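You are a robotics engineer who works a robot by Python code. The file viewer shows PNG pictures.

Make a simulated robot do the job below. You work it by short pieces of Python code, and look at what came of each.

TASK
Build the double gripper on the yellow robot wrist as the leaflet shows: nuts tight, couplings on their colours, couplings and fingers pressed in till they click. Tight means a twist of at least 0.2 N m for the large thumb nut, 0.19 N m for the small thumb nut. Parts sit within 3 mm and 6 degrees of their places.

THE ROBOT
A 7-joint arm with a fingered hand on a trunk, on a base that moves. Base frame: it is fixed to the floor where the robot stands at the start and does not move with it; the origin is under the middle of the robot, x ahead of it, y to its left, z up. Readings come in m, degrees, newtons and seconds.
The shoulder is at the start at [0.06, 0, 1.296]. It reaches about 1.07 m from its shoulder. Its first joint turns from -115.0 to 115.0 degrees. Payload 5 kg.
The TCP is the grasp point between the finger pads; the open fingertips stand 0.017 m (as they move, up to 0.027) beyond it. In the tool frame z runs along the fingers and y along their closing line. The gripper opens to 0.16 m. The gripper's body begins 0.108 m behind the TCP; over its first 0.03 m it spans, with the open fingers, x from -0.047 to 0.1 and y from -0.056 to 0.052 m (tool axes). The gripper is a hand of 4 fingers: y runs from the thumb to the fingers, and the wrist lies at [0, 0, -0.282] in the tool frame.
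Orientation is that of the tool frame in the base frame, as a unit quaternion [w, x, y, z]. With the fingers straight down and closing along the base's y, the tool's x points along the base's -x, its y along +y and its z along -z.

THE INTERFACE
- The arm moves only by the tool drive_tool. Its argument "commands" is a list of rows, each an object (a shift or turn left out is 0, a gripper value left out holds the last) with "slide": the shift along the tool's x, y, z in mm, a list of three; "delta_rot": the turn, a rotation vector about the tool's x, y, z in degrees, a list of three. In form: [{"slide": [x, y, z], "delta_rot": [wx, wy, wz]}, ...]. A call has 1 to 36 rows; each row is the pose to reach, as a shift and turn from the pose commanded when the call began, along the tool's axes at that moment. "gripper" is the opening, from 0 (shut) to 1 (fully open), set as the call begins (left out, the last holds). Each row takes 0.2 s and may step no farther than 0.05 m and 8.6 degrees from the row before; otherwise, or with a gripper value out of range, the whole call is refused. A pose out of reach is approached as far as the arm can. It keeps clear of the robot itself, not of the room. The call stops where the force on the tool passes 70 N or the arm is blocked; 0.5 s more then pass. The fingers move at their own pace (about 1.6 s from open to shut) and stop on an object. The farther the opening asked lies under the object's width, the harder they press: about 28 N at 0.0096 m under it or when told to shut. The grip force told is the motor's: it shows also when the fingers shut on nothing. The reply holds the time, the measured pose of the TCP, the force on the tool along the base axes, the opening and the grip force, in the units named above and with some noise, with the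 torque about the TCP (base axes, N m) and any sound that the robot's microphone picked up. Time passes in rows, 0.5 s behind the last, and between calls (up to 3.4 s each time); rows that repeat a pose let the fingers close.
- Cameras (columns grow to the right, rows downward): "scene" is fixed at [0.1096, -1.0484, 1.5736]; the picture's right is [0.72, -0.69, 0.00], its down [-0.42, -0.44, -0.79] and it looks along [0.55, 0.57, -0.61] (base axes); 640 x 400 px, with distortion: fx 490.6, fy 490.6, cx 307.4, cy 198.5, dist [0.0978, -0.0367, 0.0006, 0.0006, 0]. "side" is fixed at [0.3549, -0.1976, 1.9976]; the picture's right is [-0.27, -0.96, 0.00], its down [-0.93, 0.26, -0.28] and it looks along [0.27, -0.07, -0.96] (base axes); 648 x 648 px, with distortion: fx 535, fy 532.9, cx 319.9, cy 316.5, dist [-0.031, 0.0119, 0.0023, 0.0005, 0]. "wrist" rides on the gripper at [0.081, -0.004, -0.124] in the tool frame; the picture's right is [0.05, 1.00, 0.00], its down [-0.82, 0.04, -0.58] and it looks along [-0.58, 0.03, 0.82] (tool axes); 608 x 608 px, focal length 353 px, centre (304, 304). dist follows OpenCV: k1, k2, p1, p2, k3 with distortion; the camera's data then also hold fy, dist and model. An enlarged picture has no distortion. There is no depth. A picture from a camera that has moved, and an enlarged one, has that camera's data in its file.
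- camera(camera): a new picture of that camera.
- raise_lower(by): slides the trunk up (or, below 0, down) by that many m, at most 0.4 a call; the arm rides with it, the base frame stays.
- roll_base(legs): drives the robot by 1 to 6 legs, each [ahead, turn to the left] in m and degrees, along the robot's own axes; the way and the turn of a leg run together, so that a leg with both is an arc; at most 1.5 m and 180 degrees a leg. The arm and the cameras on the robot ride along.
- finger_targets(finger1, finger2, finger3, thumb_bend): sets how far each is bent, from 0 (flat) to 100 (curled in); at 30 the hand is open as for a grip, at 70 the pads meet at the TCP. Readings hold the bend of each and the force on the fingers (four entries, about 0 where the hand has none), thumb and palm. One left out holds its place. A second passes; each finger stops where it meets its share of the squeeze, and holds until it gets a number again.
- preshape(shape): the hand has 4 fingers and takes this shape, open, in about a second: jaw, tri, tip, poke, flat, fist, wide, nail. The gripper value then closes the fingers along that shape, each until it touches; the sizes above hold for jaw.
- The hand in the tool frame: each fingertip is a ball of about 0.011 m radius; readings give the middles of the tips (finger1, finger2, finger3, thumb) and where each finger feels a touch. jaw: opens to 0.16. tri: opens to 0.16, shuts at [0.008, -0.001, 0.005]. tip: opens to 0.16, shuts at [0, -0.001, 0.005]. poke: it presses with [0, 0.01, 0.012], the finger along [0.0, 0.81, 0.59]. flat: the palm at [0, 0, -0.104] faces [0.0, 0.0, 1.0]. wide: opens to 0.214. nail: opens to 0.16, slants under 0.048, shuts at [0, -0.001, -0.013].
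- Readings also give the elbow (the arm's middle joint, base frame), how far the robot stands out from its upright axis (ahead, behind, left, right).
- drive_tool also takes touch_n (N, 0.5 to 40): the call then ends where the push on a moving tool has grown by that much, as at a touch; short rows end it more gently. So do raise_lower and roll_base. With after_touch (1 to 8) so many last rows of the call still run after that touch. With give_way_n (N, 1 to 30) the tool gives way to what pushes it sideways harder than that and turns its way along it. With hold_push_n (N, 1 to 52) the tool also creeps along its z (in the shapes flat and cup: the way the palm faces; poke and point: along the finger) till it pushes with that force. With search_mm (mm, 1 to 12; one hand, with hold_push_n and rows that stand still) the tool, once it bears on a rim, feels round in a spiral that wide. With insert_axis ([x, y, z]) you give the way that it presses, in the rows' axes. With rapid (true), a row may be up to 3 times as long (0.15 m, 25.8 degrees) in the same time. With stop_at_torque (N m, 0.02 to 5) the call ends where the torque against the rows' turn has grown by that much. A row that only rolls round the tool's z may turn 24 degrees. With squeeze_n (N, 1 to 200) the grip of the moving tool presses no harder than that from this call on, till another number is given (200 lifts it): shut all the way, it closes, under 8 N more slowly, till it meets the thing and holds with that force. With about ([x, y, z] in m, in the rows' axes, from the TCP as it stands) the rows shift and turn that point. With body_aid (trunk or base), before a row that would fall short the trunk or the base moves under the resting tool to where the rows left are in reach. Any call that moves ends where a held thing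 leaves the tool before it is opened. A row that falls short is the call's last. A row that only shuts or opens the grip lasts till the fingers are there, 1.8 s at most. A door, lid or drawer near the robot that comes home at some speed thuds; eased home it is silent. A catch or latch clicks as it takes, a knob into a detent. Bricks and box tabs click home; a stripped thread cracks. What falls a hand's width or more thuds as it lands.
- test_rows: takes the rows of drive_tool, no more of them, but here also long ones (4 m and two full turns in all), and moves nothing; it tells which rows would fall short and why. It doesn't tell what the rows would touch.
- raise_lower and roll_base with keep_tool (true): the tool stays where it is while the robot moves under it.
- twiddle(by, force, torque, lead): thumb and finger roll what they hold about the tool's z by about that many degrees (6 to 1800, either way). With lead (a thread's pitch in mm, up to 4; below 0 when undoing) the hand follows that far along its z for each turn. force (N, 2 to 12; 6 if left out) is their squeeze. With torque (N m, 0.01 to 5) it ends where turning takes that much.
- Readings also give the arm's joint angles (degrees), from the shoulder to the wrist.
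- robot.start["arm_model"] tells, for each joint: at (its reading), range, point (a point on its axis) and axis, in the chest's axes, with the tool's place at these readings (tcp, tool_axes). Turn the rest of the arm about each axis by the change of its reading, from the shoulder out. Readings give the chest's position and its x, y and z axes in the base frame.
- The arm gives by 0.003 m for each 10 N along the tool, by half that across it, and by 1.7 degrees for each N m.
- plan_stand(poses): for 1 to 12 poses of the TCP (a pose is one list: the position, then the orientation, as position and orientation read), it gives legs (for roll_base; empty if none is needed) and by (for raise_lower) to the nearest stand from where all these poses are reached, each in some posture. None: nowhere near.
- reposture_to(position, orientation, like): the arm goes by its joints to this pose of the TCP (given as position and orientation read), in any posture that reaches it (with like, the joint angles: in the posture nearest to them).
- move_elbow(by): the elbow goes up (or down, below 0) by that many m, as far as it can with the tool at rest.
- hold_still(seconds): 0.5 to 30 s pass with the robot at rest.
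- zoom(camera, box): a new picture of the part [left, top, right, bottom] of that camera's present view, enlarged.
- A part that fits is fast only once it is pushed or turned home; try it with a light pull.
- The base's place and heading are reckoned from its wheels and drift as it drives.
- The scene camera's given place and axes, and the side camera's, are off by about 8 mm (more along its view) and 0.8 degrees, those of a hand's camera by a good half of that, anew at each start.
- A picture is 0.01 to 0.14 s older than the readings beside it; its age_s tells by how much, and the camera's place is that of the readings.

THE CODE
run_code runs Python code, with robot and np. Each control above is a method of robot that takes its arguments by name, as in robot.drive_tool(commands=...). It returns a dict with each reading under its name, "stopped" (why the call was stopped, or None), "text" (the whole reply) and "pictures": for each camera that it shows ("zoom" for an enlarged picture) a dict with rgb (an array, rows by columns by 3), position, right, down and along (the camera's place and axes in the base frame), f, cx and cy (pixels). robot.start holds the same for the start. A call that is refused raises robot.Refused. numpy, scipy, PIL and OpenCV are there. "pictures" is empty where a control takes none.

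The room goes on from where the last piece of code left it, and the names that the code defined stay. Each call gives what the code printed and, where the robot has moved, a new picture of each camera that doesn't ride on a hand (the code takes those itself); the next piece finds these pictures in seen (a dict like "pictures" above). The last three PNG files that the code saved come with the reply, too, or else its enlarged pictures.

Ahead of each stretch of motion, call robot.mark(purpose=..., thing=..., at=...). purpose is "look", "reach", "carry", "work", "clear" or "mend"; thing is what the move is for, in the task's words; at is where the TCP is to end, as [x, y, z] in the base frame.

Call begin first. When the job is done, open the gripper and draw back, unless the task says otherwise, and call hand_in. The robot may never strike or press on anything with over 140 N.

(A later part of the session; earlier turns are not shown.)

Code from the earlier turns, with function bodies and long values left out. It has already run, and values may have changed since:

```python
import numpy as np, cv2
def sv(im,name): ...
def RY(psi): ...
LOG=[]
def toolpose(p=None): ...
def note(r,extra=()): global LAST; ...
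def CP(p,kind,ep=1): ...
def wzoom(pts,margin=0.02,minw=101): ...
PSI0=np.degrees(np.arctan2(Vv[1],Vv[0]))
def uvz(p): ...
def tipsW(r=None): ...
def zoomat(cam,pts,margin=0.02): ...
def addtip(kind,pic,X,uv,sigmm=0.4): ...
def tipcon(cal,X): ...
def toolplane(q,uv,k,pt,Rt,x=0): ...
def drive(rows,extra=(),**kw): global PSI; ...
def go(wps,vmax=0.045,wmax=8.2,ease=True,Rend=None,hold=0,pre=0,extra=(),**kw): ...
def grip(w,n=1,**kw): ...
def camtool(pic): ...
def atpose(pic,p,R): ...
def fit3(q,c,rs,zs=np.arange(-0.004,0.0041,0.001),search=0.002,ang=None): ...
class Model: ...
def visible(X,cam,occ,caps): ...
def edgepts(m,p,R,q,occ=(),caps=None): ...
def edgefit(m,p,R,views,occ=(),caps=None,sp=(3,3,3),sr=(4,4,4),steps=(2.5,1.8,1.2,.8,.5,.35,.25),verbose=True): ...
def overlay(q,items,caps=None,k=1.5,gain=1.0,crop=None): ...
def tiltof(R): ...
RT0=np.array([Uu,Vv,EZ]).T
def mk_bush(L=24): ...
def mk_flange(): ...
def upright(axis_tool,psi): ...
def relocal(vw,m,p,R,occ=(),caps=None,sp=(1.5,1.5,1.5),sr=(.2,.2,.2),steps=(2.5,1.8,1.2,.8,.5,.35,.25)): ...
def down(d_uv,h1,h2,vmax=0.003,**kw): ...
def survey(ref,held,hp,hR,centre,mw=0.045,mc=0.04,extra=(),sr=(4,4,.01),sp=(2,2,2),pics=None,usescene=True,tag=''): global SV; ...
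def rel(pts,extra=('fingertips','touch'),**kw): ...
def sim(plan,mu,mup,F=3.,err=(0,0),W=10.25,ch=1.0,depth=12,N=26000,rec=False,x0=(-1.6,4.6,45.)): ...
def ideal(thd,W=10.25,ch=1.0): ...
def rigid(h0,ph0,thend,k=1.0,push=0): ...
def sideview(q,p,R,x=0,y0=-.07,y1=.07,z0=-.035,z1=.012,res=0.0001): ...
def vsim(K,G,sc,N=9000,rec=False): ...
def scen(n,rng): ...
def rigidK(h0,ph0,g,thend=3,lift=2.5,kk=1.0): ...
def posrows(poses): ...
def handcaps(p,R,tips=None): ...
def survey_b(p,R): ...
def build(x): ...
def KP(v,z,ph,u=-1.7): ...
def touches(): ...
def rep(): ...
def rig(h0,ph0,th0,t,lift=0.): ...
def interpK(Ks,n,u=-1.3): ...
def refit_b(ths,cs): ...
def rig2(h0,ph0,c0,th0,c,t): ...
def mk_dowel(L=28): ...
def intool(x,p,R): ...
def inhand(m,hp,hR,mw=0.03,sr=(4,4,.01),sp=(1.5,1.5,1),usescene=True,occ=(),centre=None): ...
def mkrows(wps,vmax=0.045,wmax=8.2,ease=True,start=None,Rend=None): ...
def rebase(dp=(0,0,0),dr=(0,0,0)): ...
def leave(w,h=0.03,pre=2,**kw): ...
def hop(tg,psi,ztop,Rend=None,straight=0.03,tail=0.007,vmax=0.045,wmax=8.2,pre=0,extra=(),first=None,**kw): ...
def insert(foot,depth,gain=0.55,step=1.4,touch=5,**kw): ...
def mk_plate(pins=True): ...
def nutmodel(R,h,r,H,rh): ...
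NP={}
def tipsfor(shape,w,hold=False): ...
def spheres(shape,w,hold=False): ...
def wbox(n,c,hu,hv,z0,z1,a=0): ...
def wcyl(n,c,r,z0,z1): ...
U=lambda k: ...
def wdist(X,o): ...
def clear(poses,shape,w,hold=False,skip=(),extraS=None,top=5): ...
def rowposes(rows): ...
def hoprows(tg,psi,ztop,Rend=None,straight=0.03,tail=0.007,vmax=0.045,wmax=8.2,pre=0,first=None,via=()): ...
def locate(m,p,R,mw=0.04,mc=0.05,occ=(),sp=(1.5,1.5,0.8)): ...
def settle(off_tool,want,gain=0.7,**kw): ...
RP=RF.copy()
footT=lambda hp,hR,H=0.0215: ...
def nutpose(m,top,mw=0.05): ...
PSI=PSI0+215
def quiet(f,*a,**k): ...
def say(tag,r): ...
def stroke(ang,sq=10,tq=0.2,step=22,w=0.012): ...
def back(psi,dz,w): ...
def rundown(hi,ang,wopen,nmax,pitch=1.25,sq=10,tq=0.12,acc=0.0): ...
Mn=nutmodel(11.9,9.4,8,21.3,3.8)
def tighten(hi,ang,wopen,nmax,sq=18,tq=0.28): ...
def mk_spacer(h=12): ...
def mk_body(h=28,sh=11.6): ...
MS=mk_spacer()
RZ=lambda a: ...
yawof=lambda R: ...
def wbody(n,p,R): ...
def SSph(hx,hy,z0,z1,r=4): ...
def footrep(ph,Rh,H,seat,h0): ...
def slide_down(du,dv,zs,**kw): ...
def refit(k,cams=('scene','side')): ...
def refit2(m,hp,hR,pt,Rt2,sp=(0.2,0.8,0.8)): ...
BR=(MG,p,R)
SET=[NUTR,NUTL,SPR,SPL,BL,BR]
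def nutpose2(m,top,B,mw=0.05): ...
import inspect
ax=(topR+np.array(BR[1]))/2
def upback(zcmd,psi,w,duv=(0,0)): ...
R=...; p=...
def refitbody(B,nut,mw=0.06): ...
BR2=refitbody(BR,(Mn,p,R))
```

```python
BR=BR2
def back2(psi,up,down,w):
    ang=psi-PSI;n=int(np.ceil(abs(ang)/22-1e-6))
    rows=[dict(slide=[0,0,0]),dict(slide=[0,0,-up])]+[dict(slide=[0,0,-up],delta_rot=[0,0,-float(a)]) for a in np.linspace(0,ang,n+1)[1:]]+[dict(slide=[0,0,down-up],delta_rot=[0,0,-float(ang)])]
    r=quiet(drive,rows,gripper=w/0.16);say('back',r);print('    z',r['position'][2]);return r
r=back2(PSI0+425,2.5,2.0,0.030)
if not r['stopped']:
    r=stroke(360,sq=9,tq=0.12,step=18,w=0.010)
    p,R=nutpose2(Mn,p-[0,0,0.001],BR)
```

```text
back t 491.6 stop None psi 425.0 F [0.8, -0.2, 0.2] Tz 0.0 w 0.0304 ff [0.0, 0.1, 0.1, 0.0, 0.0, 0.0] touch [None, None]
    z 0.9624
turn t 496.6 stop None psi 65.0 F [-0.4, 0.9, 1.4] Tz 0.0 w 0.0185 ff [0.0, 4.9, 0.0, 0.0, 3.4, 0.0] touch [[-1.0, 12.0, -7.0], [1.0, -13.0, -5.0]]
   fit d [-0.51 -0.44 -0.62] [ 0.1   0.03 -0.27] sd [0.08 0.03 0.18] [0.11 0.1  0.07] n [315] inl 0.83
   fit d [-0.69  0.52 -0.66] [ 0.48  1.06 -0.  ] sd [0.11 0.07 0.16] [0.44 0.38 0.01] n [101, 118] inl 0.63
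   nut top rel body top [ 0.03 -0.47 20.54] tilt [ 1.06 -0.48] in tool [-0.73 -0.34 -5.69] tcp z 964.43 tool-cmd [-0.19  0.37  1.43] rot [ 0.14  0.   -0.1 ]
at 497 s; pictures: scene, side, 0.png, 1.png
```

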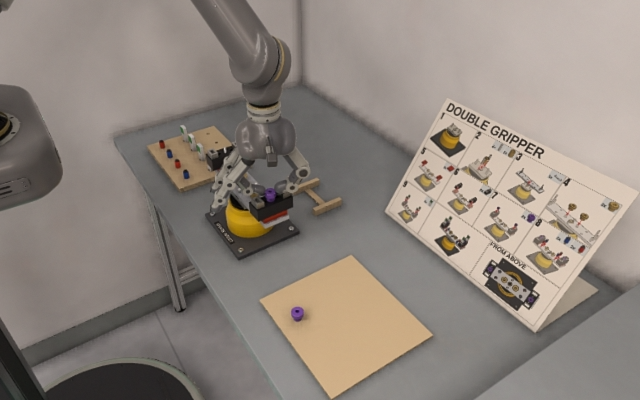

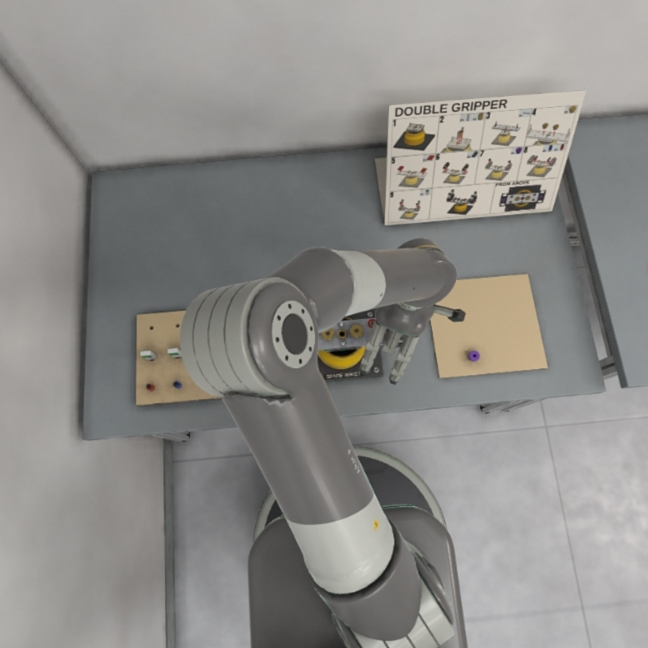

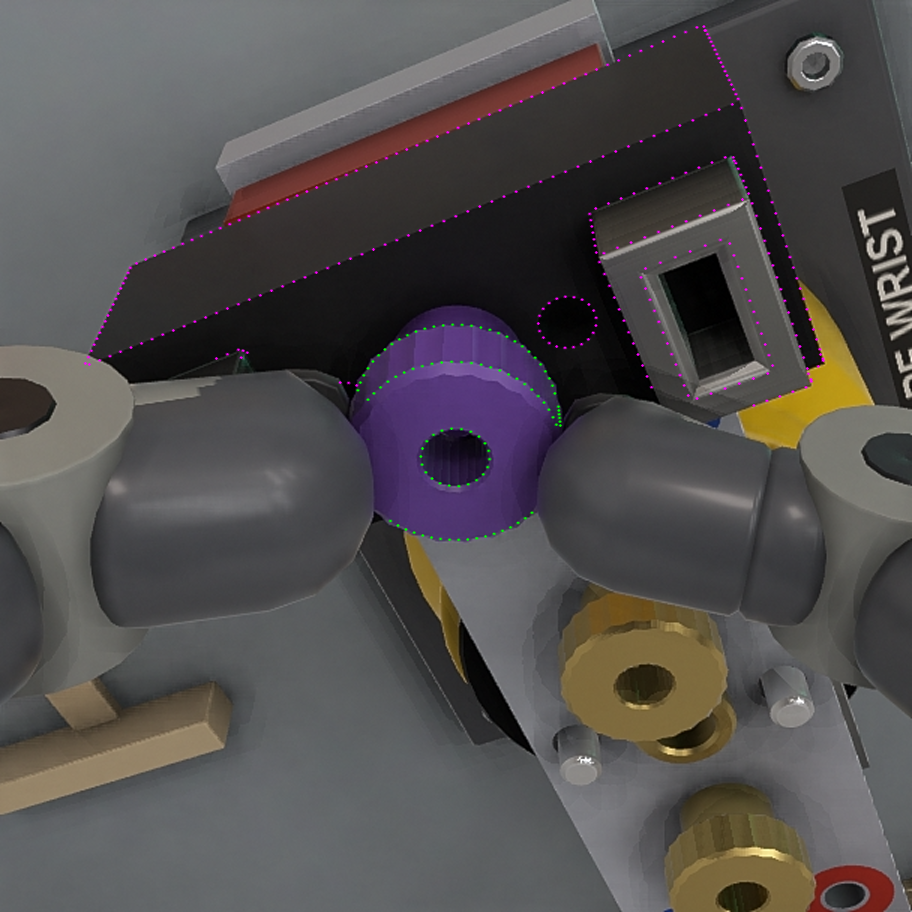

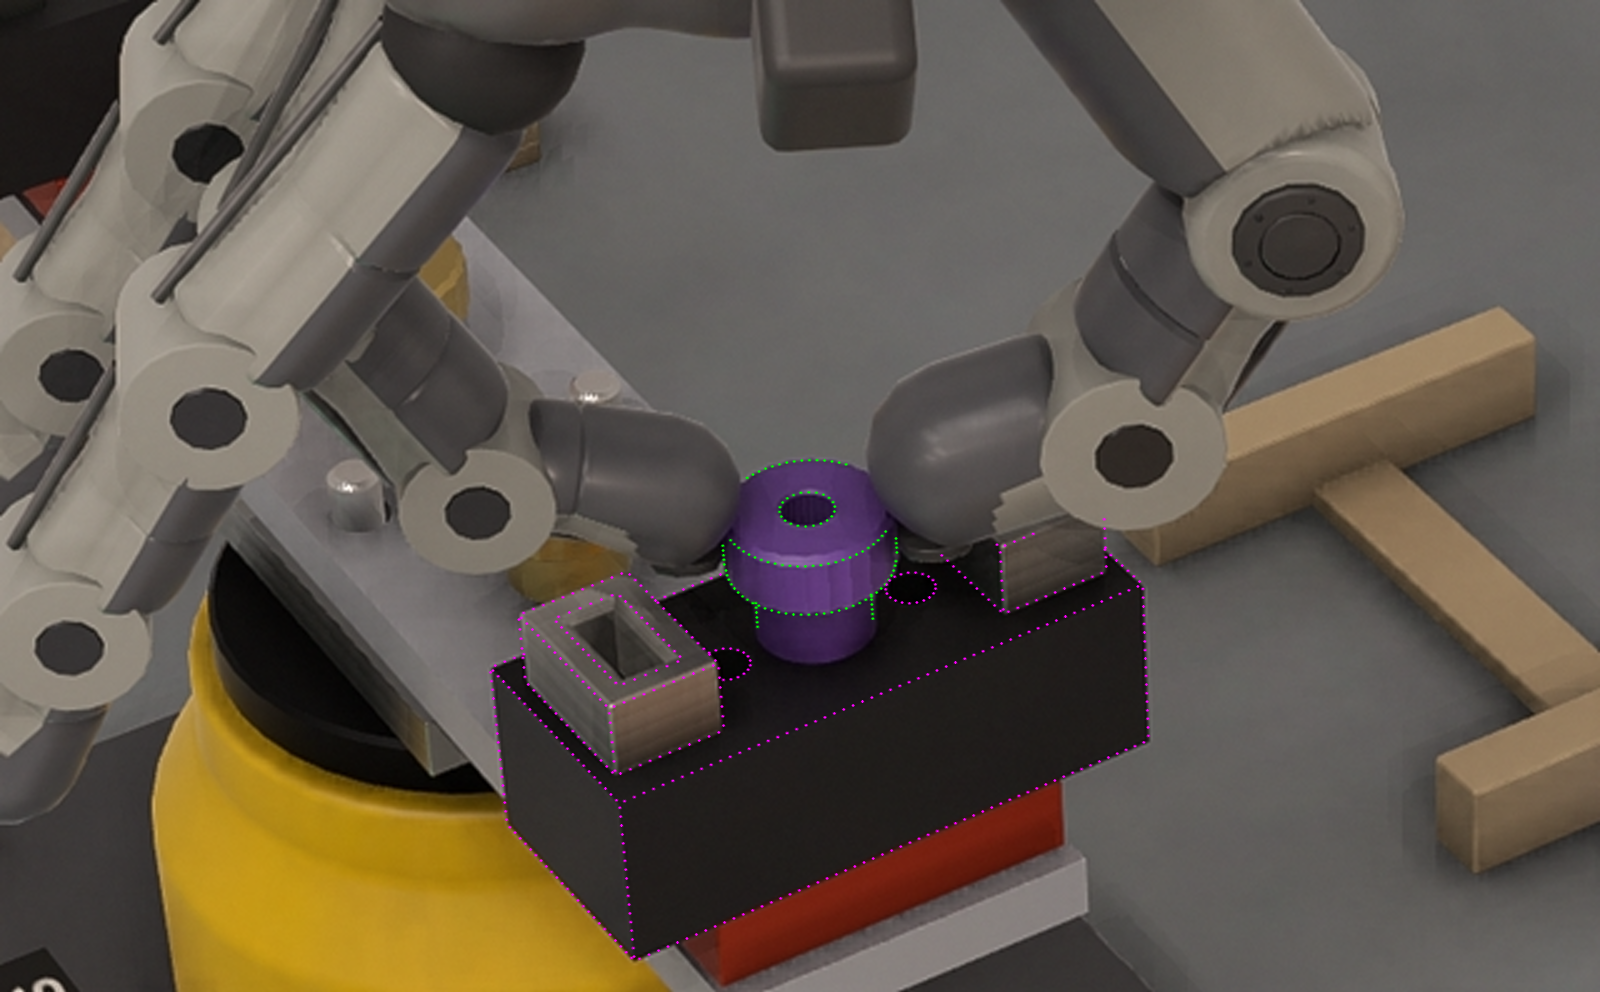

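```python
r=back2(PSI0+425,2.0,2.3,0.030)
if not r['stopped']:
    r=stroke(217,sq=10,tq=0.12,step=15,w=0.010)
    print(r['ft_torque'])
    p,R=nutpose2(Mn,p-[0,0,0.0003],BR)
```

```text
back t 501.9 stop None psi 425.0 F [-0.5, -0.5, -0.4] Tz 0.0 w 0.0293 ff [0.0, 0.1, 0.1, 0.0, 0.0, 0.0] touch [None, None]
    z 0.9609
turn t 506.3 stop None psi 208.0 F [1.9, -1.7, 4.5] Tz 0.03 w 0.018 ff [0.0, 6.1, 0.0, 0.1, 3.3, 0.0] touch [[1.0, 11.0, -6.0], [-3.0, -13.0, -3.0]]
[0.01, 0.03, 0.03]
   fit d [ 0.05 -1.37 -1.05] [ 0.07  0.15 -0.26] sd [0.04 0.04 0.11] [0.08 0.1  0.05] n [380] inl 0.7
   fit d [-0.05  0.05  0.25] [-0.68  1.03  0.  ] sd [0.06 0.05 0.07] [0.38 0.35 0.01] n [113, 108] inl 0.57
   nut top rel body top [-0.02 -0.43 20.49] tilt [1.03 0.68] in tool [-1.73 -1.14 -5.41] tcp z 964.65 tool-cmd [-0.54  3.06  1.95] rot [-0.31 -0.17 -0.14]
at 506 s; pictures: scene, side, 0.png, 1.png
```

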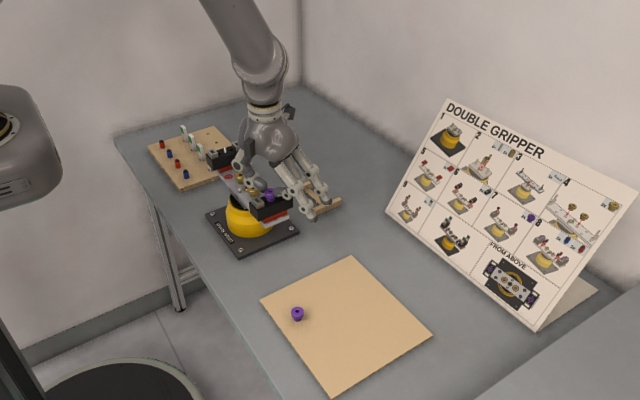

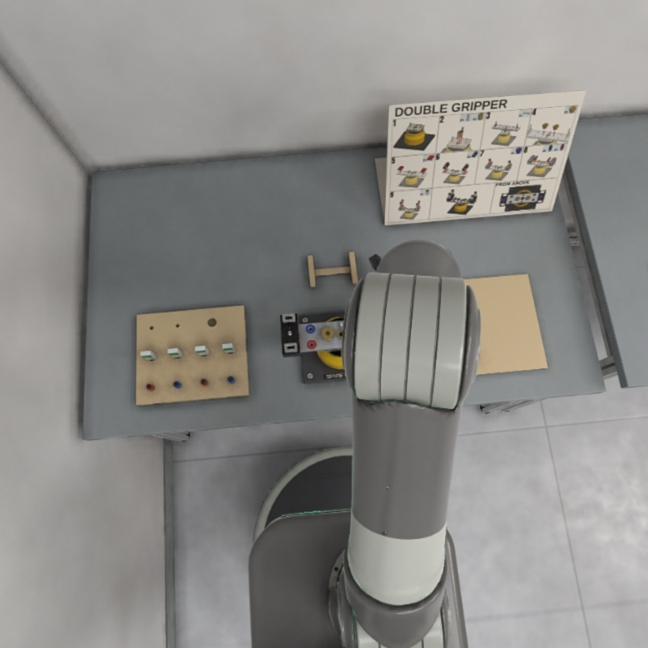

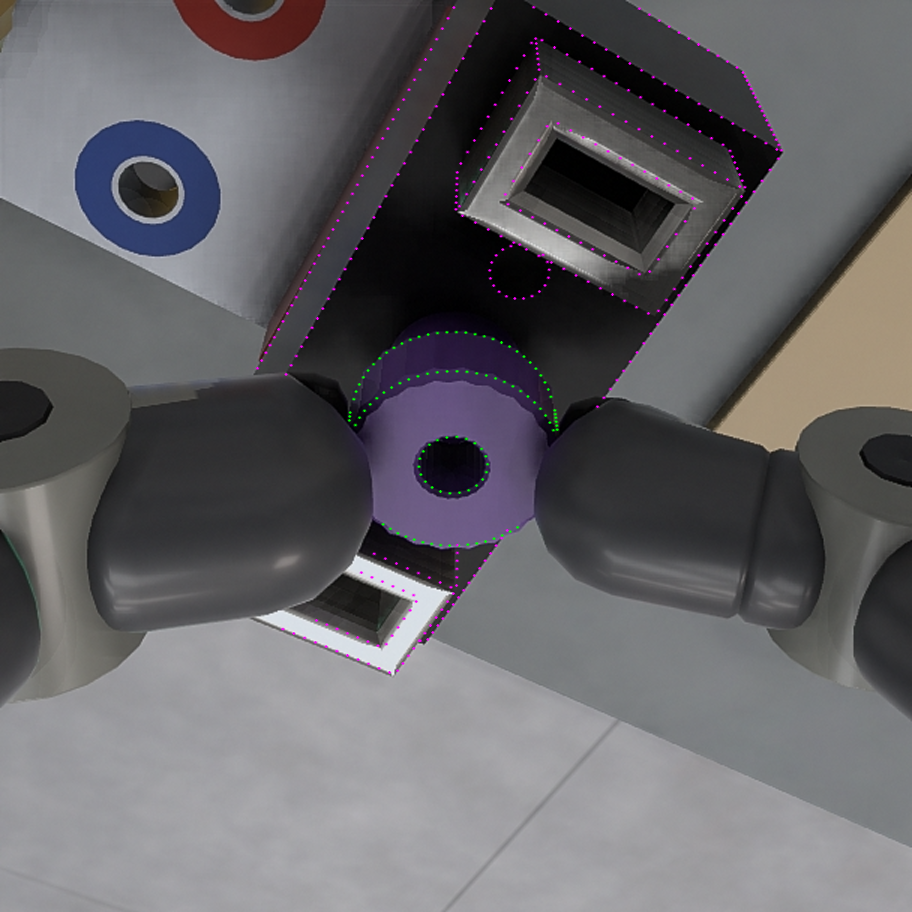

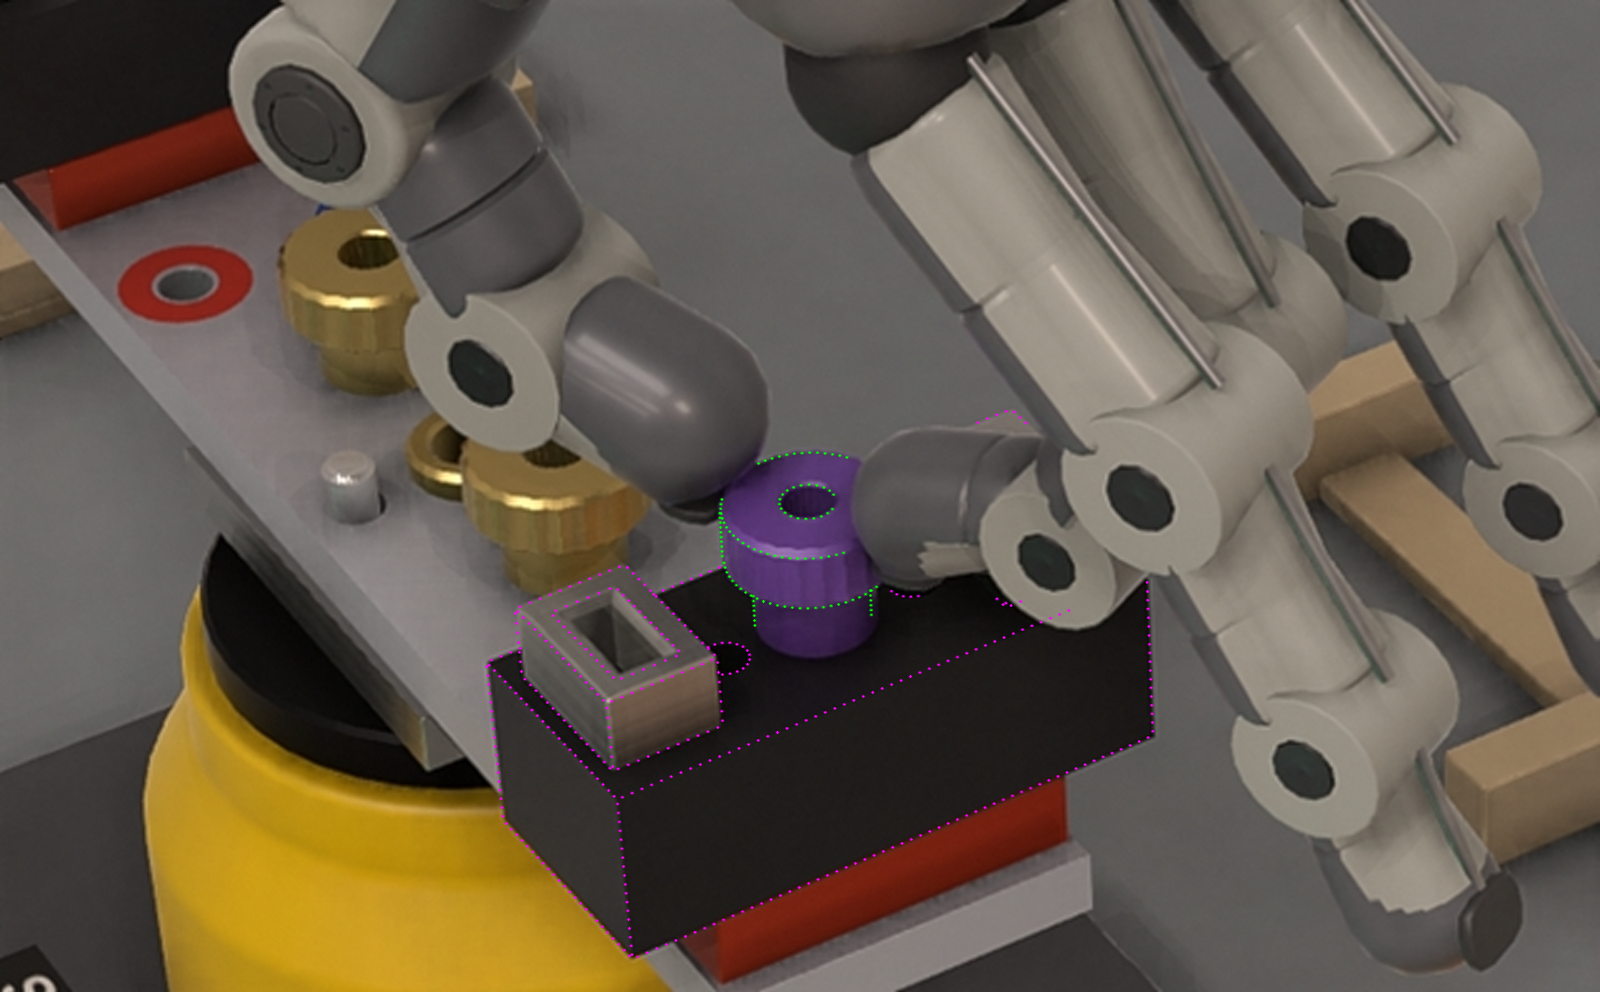

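```python
for w in (0.028,0.018):
  for ps in (215,208,203,160,153,145):
    print(w,ps,clear([(np.r_[ax[:2],0.955],RY(PSI0+ps))],'nail',w,hold=(w<0.02),skip=('endstud+1',),top=3))
```

```text
0.028 215 [('bRsN', (-1.3, 'th0', 0)), ('bRsF', (1.9, 'f20', 0)), ('bR', (4.7, 'th0', 0))]
0.028 208 [('bRsN', (1.4, 'th0', 0)), ('bRsF', (4.7, 'f20', 0)), ('bR', (5.1, 'th0', 0))]
0.028 203 [('bRsN', (3.3, 'th0', 0)), ('bR', (5.4, 'th0', 0)), ('bRsF', (6.6, 'f20', 0))]
0.028 160 [('bR', (5.5, 'f20', 0)), ('bRsN', (5.8, 'f20', 0)), ('bRsF', (6.7, 'th0', 0))]
0.028 153 [('bRsN', (3.0, 'f20', 0)), ('bRsF', (3.8, 'th0', 0)), ('bR', (5.2, 'f20', 0))]
0.028 145 [('bRsN', (-0.1, 'f20', 0)), ('bRsF', (0.6, 'th0', 0)), ('bR', (4.9, 'f20', 0))]
0.018 215 [('bRsN', (-1.7, 'th0', 0)), ('bRsF', (2.3, 'f20', 0)), ('bR', (4.5, 'th0', 0))]
0.018 208 [('bRsN', (0.6, 'th0', 0)), ('bR', (4.5, 'th0', 0)), ('bRsF', (4.5, 'f20', 0))]
0.018 203 [('bRsN', (2.3, 'th0', 0)), ('bR', (4.5, 'th0', 0)), ('bRsF', (6.2, 'f20', 0))]
0.018 160 [('bR', (4.6, 'th0', 0)), ('bRsN', (4.9, 'f20', 0)), ('bRsF', (5.5, 'th0', 0))]
0.018 153 [('bRsN', (2.7, 'f20', 0)), ('bRsF', (3.1, 'th0', 0)), ('bR', (4.6, 'th0', 0))]
0.018 145 [('bRsN', (0.2, 'f20', 0)), ('bRsF', (0.4, 'th0', 0)), ('bR', (4.5, 'th0', 0))]
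at 506 s; pictures: none, as the robot has not moved
```

```python
a=PSI-(PSI0+201)
rows=[dict(slide=[0,0,0]),dict(slide=[-0.7,0,1.5],delta_rot=[0,0,float(a)]),dict(slide=[-0.7,0,5],delta_rot=[0,0,float(a)]),dict(slide=[-0.7,0,8.0],delta_rot=[0,0,float(a)])]
r=quiet(drive,rows,gripper=0.028/0.16);say('down',r)
p,R=nutpose2(Mn,p,BR)
```

```text
down t 508.7 stop None psi 201.0 F [-0.2, 0.6, 0.6] Tz 0.0 w 0.028 ff [0.0, 0.0, 0.0, 0.0, 0.0, 0.0] touch [None, None]
   fit d [ 1.03 -1.58 -0.92] [ 0.07  0.35 -0.21] sd [0.03 0.05 0.1 ] [0.08 0.1  0.05] n [411] inl 0.62
   fit d [ 0.25 -0.04  0.19] [-0.66  1.65  0.  ] sd [0.05 0.05 0.06] [0.34 0.36 0.01] n [153, 140] inl 0.53
   nut top rel body top [ 0.23 -0.47 20.68] tilt [1.65 0.66] in tool [ -0.52   0.53 -15.73] tcp z 954.52 tool-cmd [-1.45  1.79 -0.18] rot [-0.39 -0.25  0.1 ]
at 509 s; pictures: scene, side, 0.png, 1.png
```

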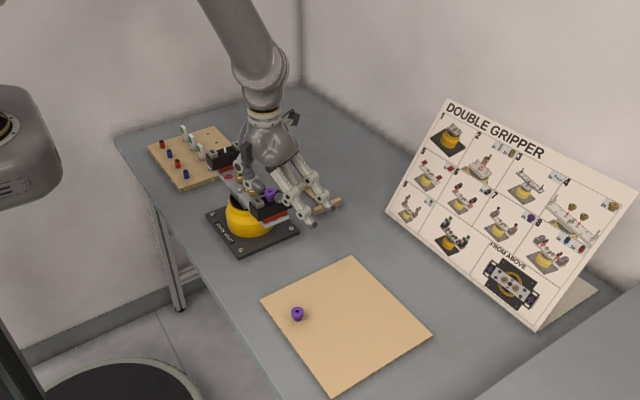

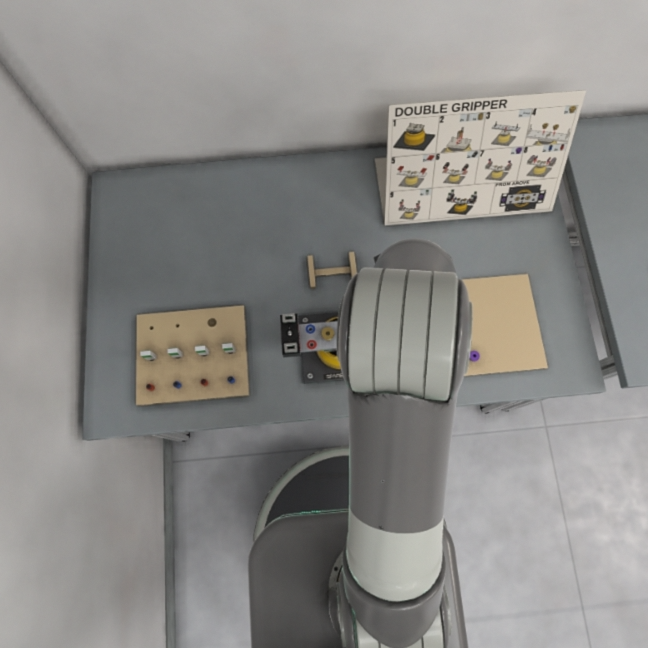

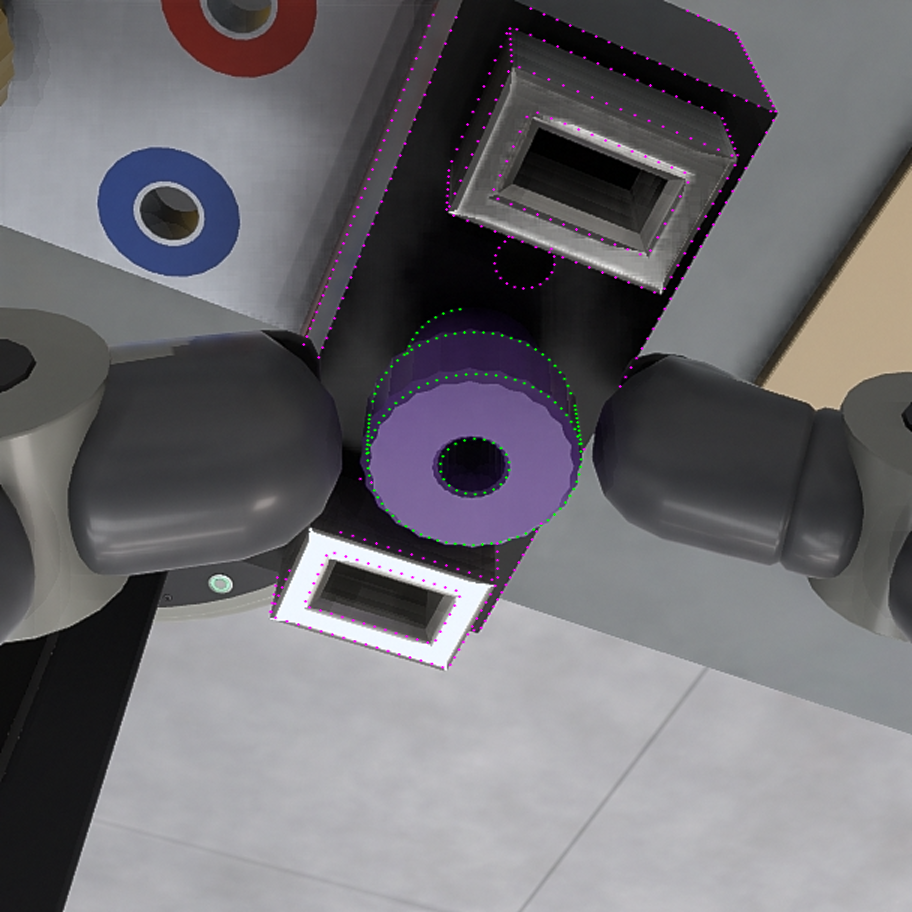

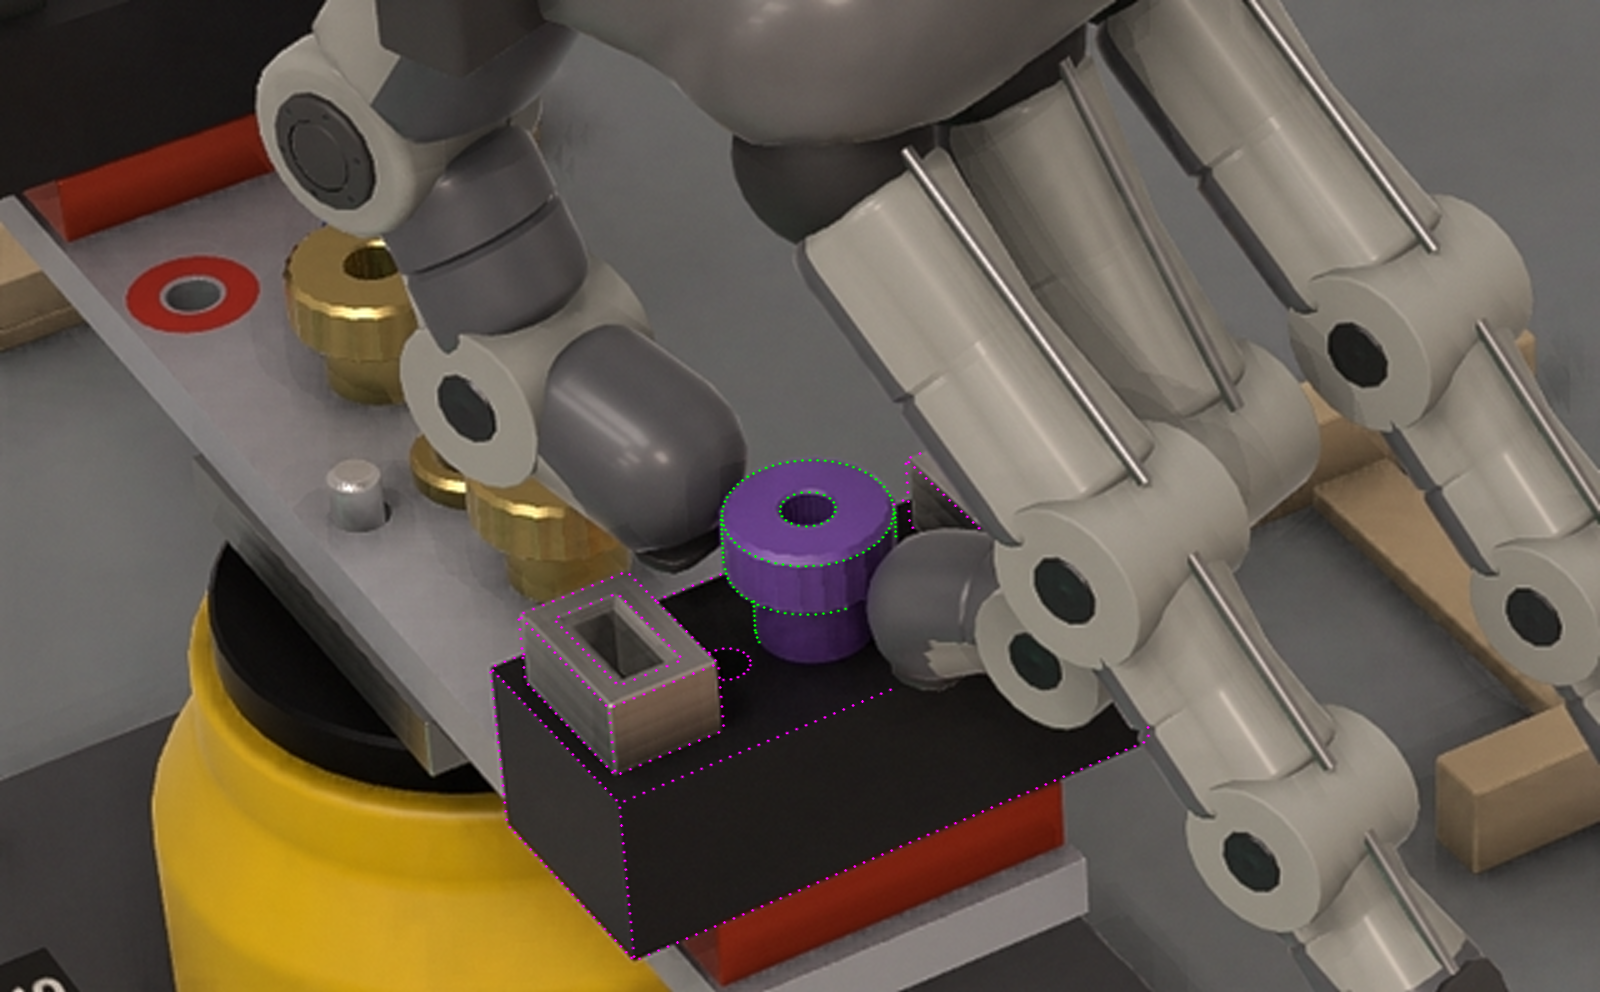

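```python
def tighten2(hi,ang,wopen,nmax,sq=18,tq=0.26,step=7.7):
    for i in range(nmax):
        r=stroke(ang,sq=sq,tq=tq,step=step,w=0.006)
        print('   T',r['ft_torque'],r['grip_force'],[l for l in r['text'].split('\n') if 'sound' in l or 'heard' in l])
        if r['stopped'] or abs(r['ft_torque'][2])>0.12 or i==nmax-1: return r
        r=back(hi,0,wopen)
r=tighten2(PSI0+201,46,0.027,3)
p,R=nutpose2(Mn,p,BR)
```

```text
turn t 511.2 stop None psi 155.0 F [0.1, 0.6, -0.3] Tz 0.26 w 0.0164 ff [0.1, 16.7, 0.1, 0.0, 16.7, 0.1] touch [[-1.0, 10.0, -12.0], [1.0, -13.0, -13.0]]
   T [-0.02, 0.02, 0.26] 18.0 []
   fit d [-0.22 -1.24  0.6 ] [-0.2   0.08 -0.29] sd [0.04 0.05 0.1 ] [0.09 0.09 0.05] n [400] inl 0.58
   fit d [0.09 0.79 0.75] [-0.67  0.03 -0.  ] sd [0.11 0.21 0.35] [0.3  0.34 0.01] n [115] inl 0.55
   nut top rel body top [ 0.31  0.33 21.43] tilt [0.03 0.67] in tool [  0.54  -0.96 -16.91] tcp z 954.1 tool-cmd [-0.16  1.45 -0.6 ] rot [-0.15  0.21  0.39]
at 511 s; pictures: scene, side, 0.png, 1.png
```

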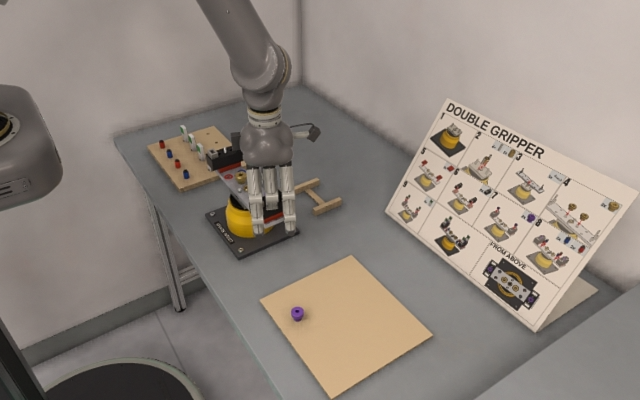

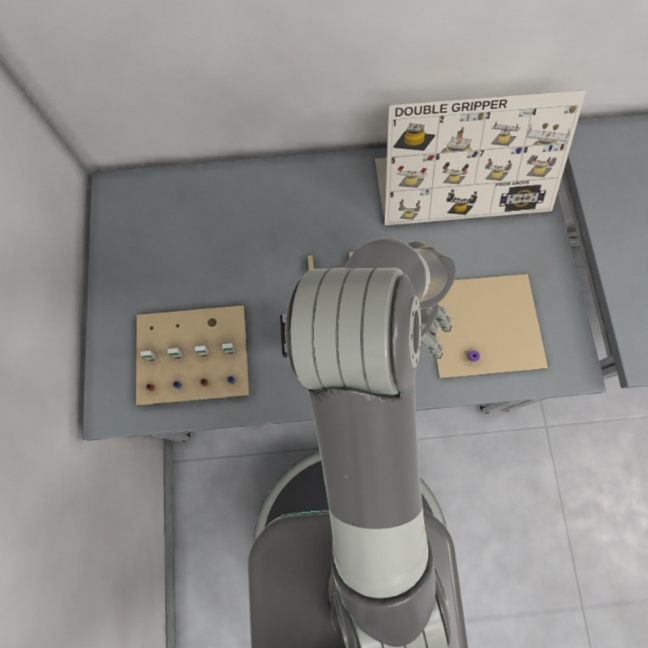

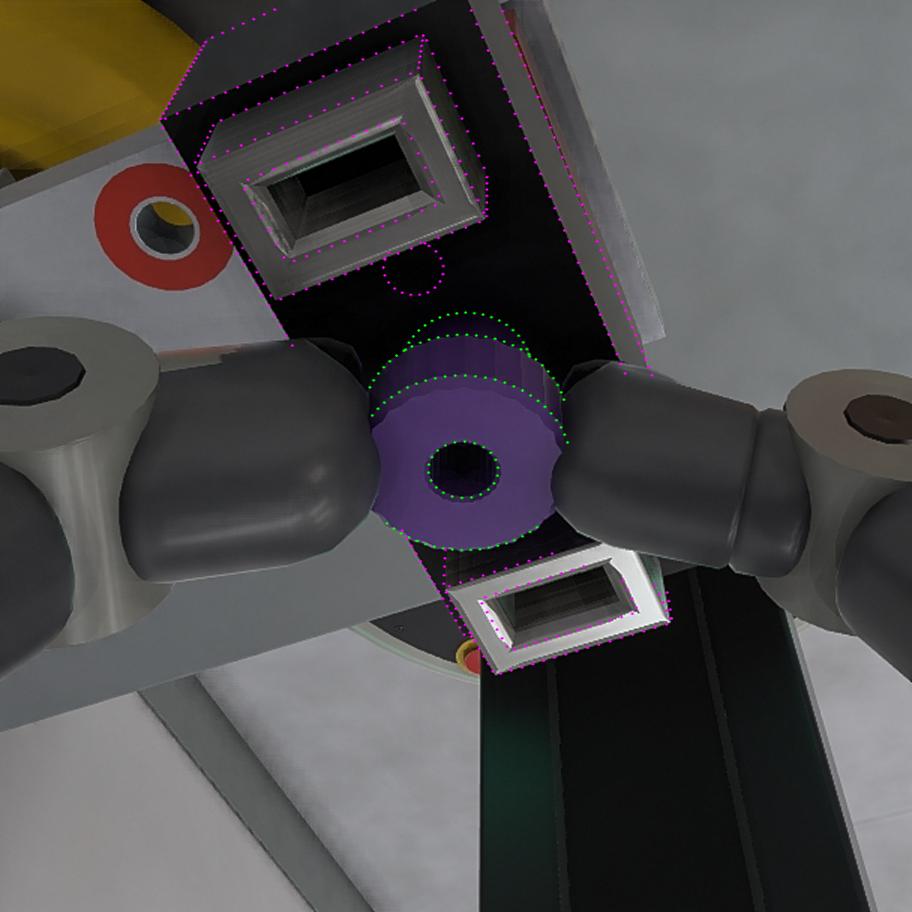

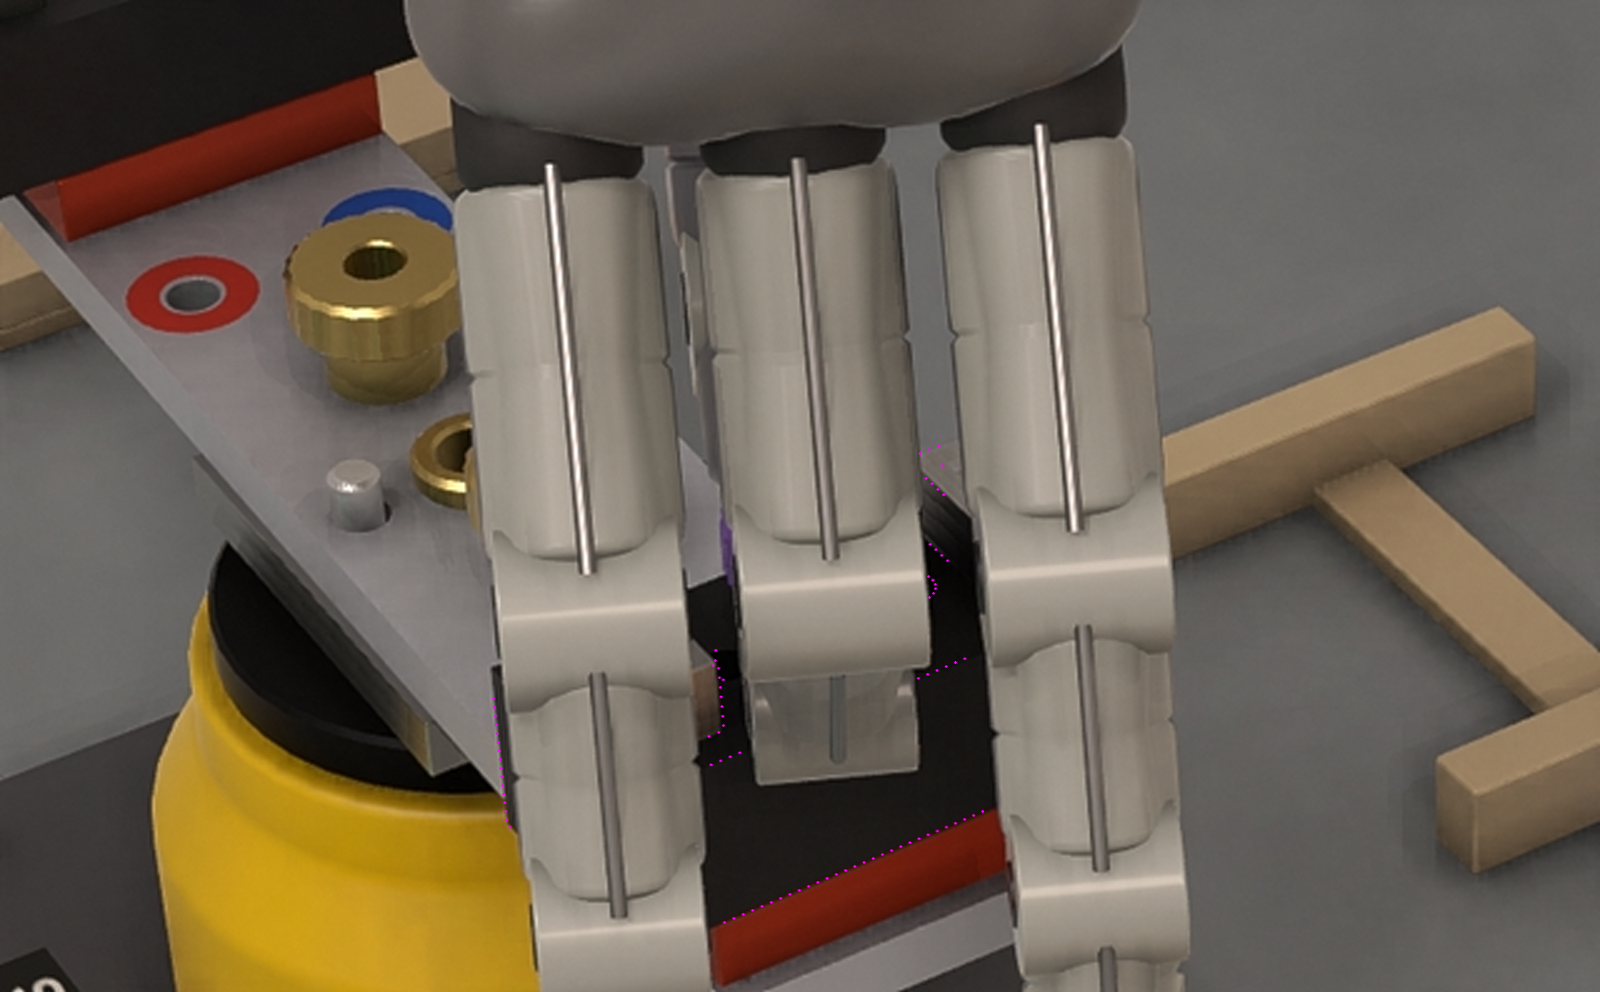

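```python
r=robot.hold_still(seconds=0.8);print(r['text'][:420])
print(uvz(NP['n2'])*1000 if not isinstance(NP['n2'],tuple) else NP['n2'])
```

```text
time: 512.0
position: [0.5877, -0.4233, 0.9541]
orientation: [-0.001, 0.953, -0.304, -0.003]
ft_force: [0.0, -0.2, -0.1]
mean force: [-0.18, -0.45, 0.02]
ft_torque: [-0.06, -0.06, 0.21]
grip_width: 0.0164
grip_force: 18.2
shape: nail
bend: [24.0, 72.0, 26.0, 56.0]
finger forces: [0.1, 16.8, 0.0, 0.0, 16.4, 0.1]
fingertips: [[0.0293, 0.0982, 0.0034], [-0.0008, 0.018, -0.0119], [-0.0296, 0.0948, 0.0042], [-0.0002, -0.0
[495.3287 600.9063 826.9982]
at 512 s; pictures: scene, side
```

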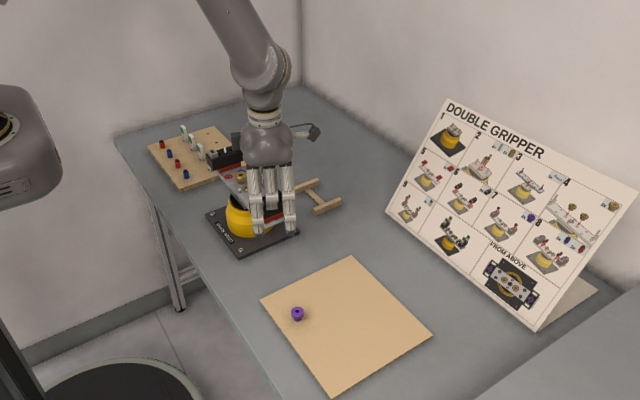

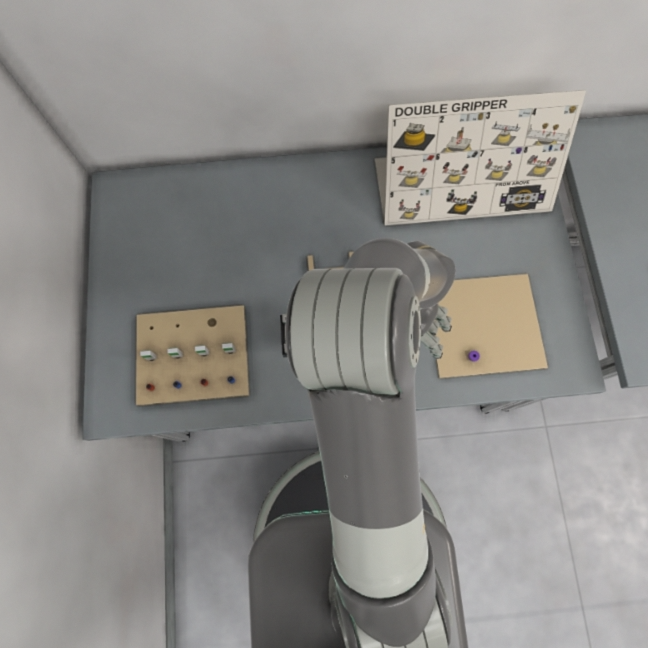

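```python
r=back(PSI0+192,0,0.025)
r=stroke(34,sq=24,tq=0.27,step=3.4,w=0.004);print(r['ft_torque'],r['grip_force'],[l for l in r['text'].split('\n') if 'sound' in l or 'heard' in l])
Ts=[r['ft_torque'][2]]
for i in range(4):
    z=robot.camera(camera='wrist')
    if 'ft_torque' in z: Ts.append(z['ft_torque'][2])
print(Ts,list(z.keys()))
```

```text
back t 513.8 stop None psi 192.0 F [0.1, -0.3, 0.0] Tz 0.0 w 0.0252 ff [0.0, 0.1, 0.0, 0.0, 0.0, 0.1] touch [None, None]
turn t 516.9 stop None psi 158.0 F [-1.0, -0.2, -0.2] Tz 0.25 w 0.0167 ff [0.0, 21.1, 0.0, 0.1, 21.6, 0.0] touch [[-1.0, 11.0, -13.0], [1.0, -12.0, -14.0]]
[-0.04, 0.01, 0.25] 23.7 []
[0.25] ['stopped', 'text', 'taken', 'pictures']
at 517 s; pictures: scene, side
```

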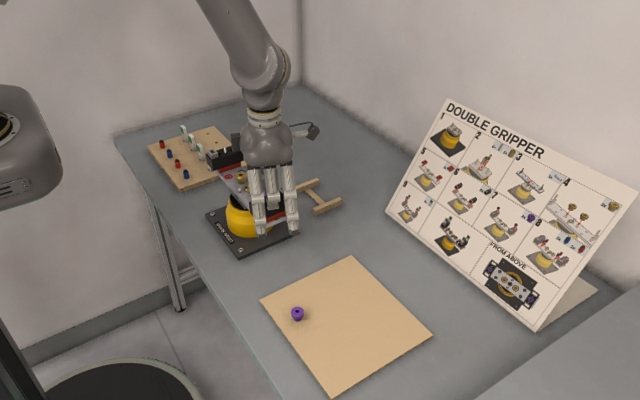

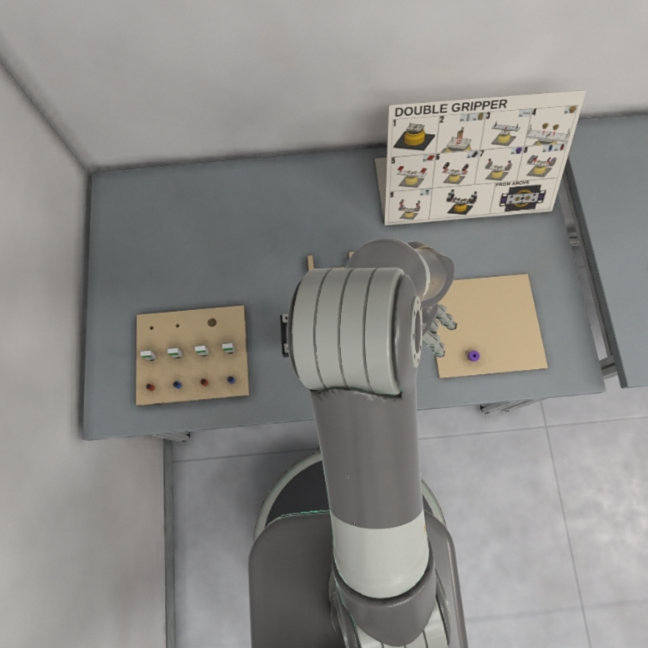

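```python
from PIL import Image
old=np.array(Image.open('0.png').convert('RGB'))
z=wzoom([p],0.05);new=z['pictures']['zoom']['rgb'] if 'pictures' in z else z['rgb']
print(old.shape,new.shape)
new2=np.array(Image.fromarray(new).resize(old.shape[1::-1],Image.LANCZOS))
def en(a):
    a=a[290:590,320:620].astype(float);a=np.clip(a*2.2,0,255).astype(np.uint8);return np.array(Image.fromarray(a).resize((800,800),Image.LANCZOS))
Image.fromarray(np.concatenate([en(old),en(new2)],1)).save('2.png')
```

```text
(912, 912, 3) (608, 608, 3)
at 517 s; pictures: 2.png
```

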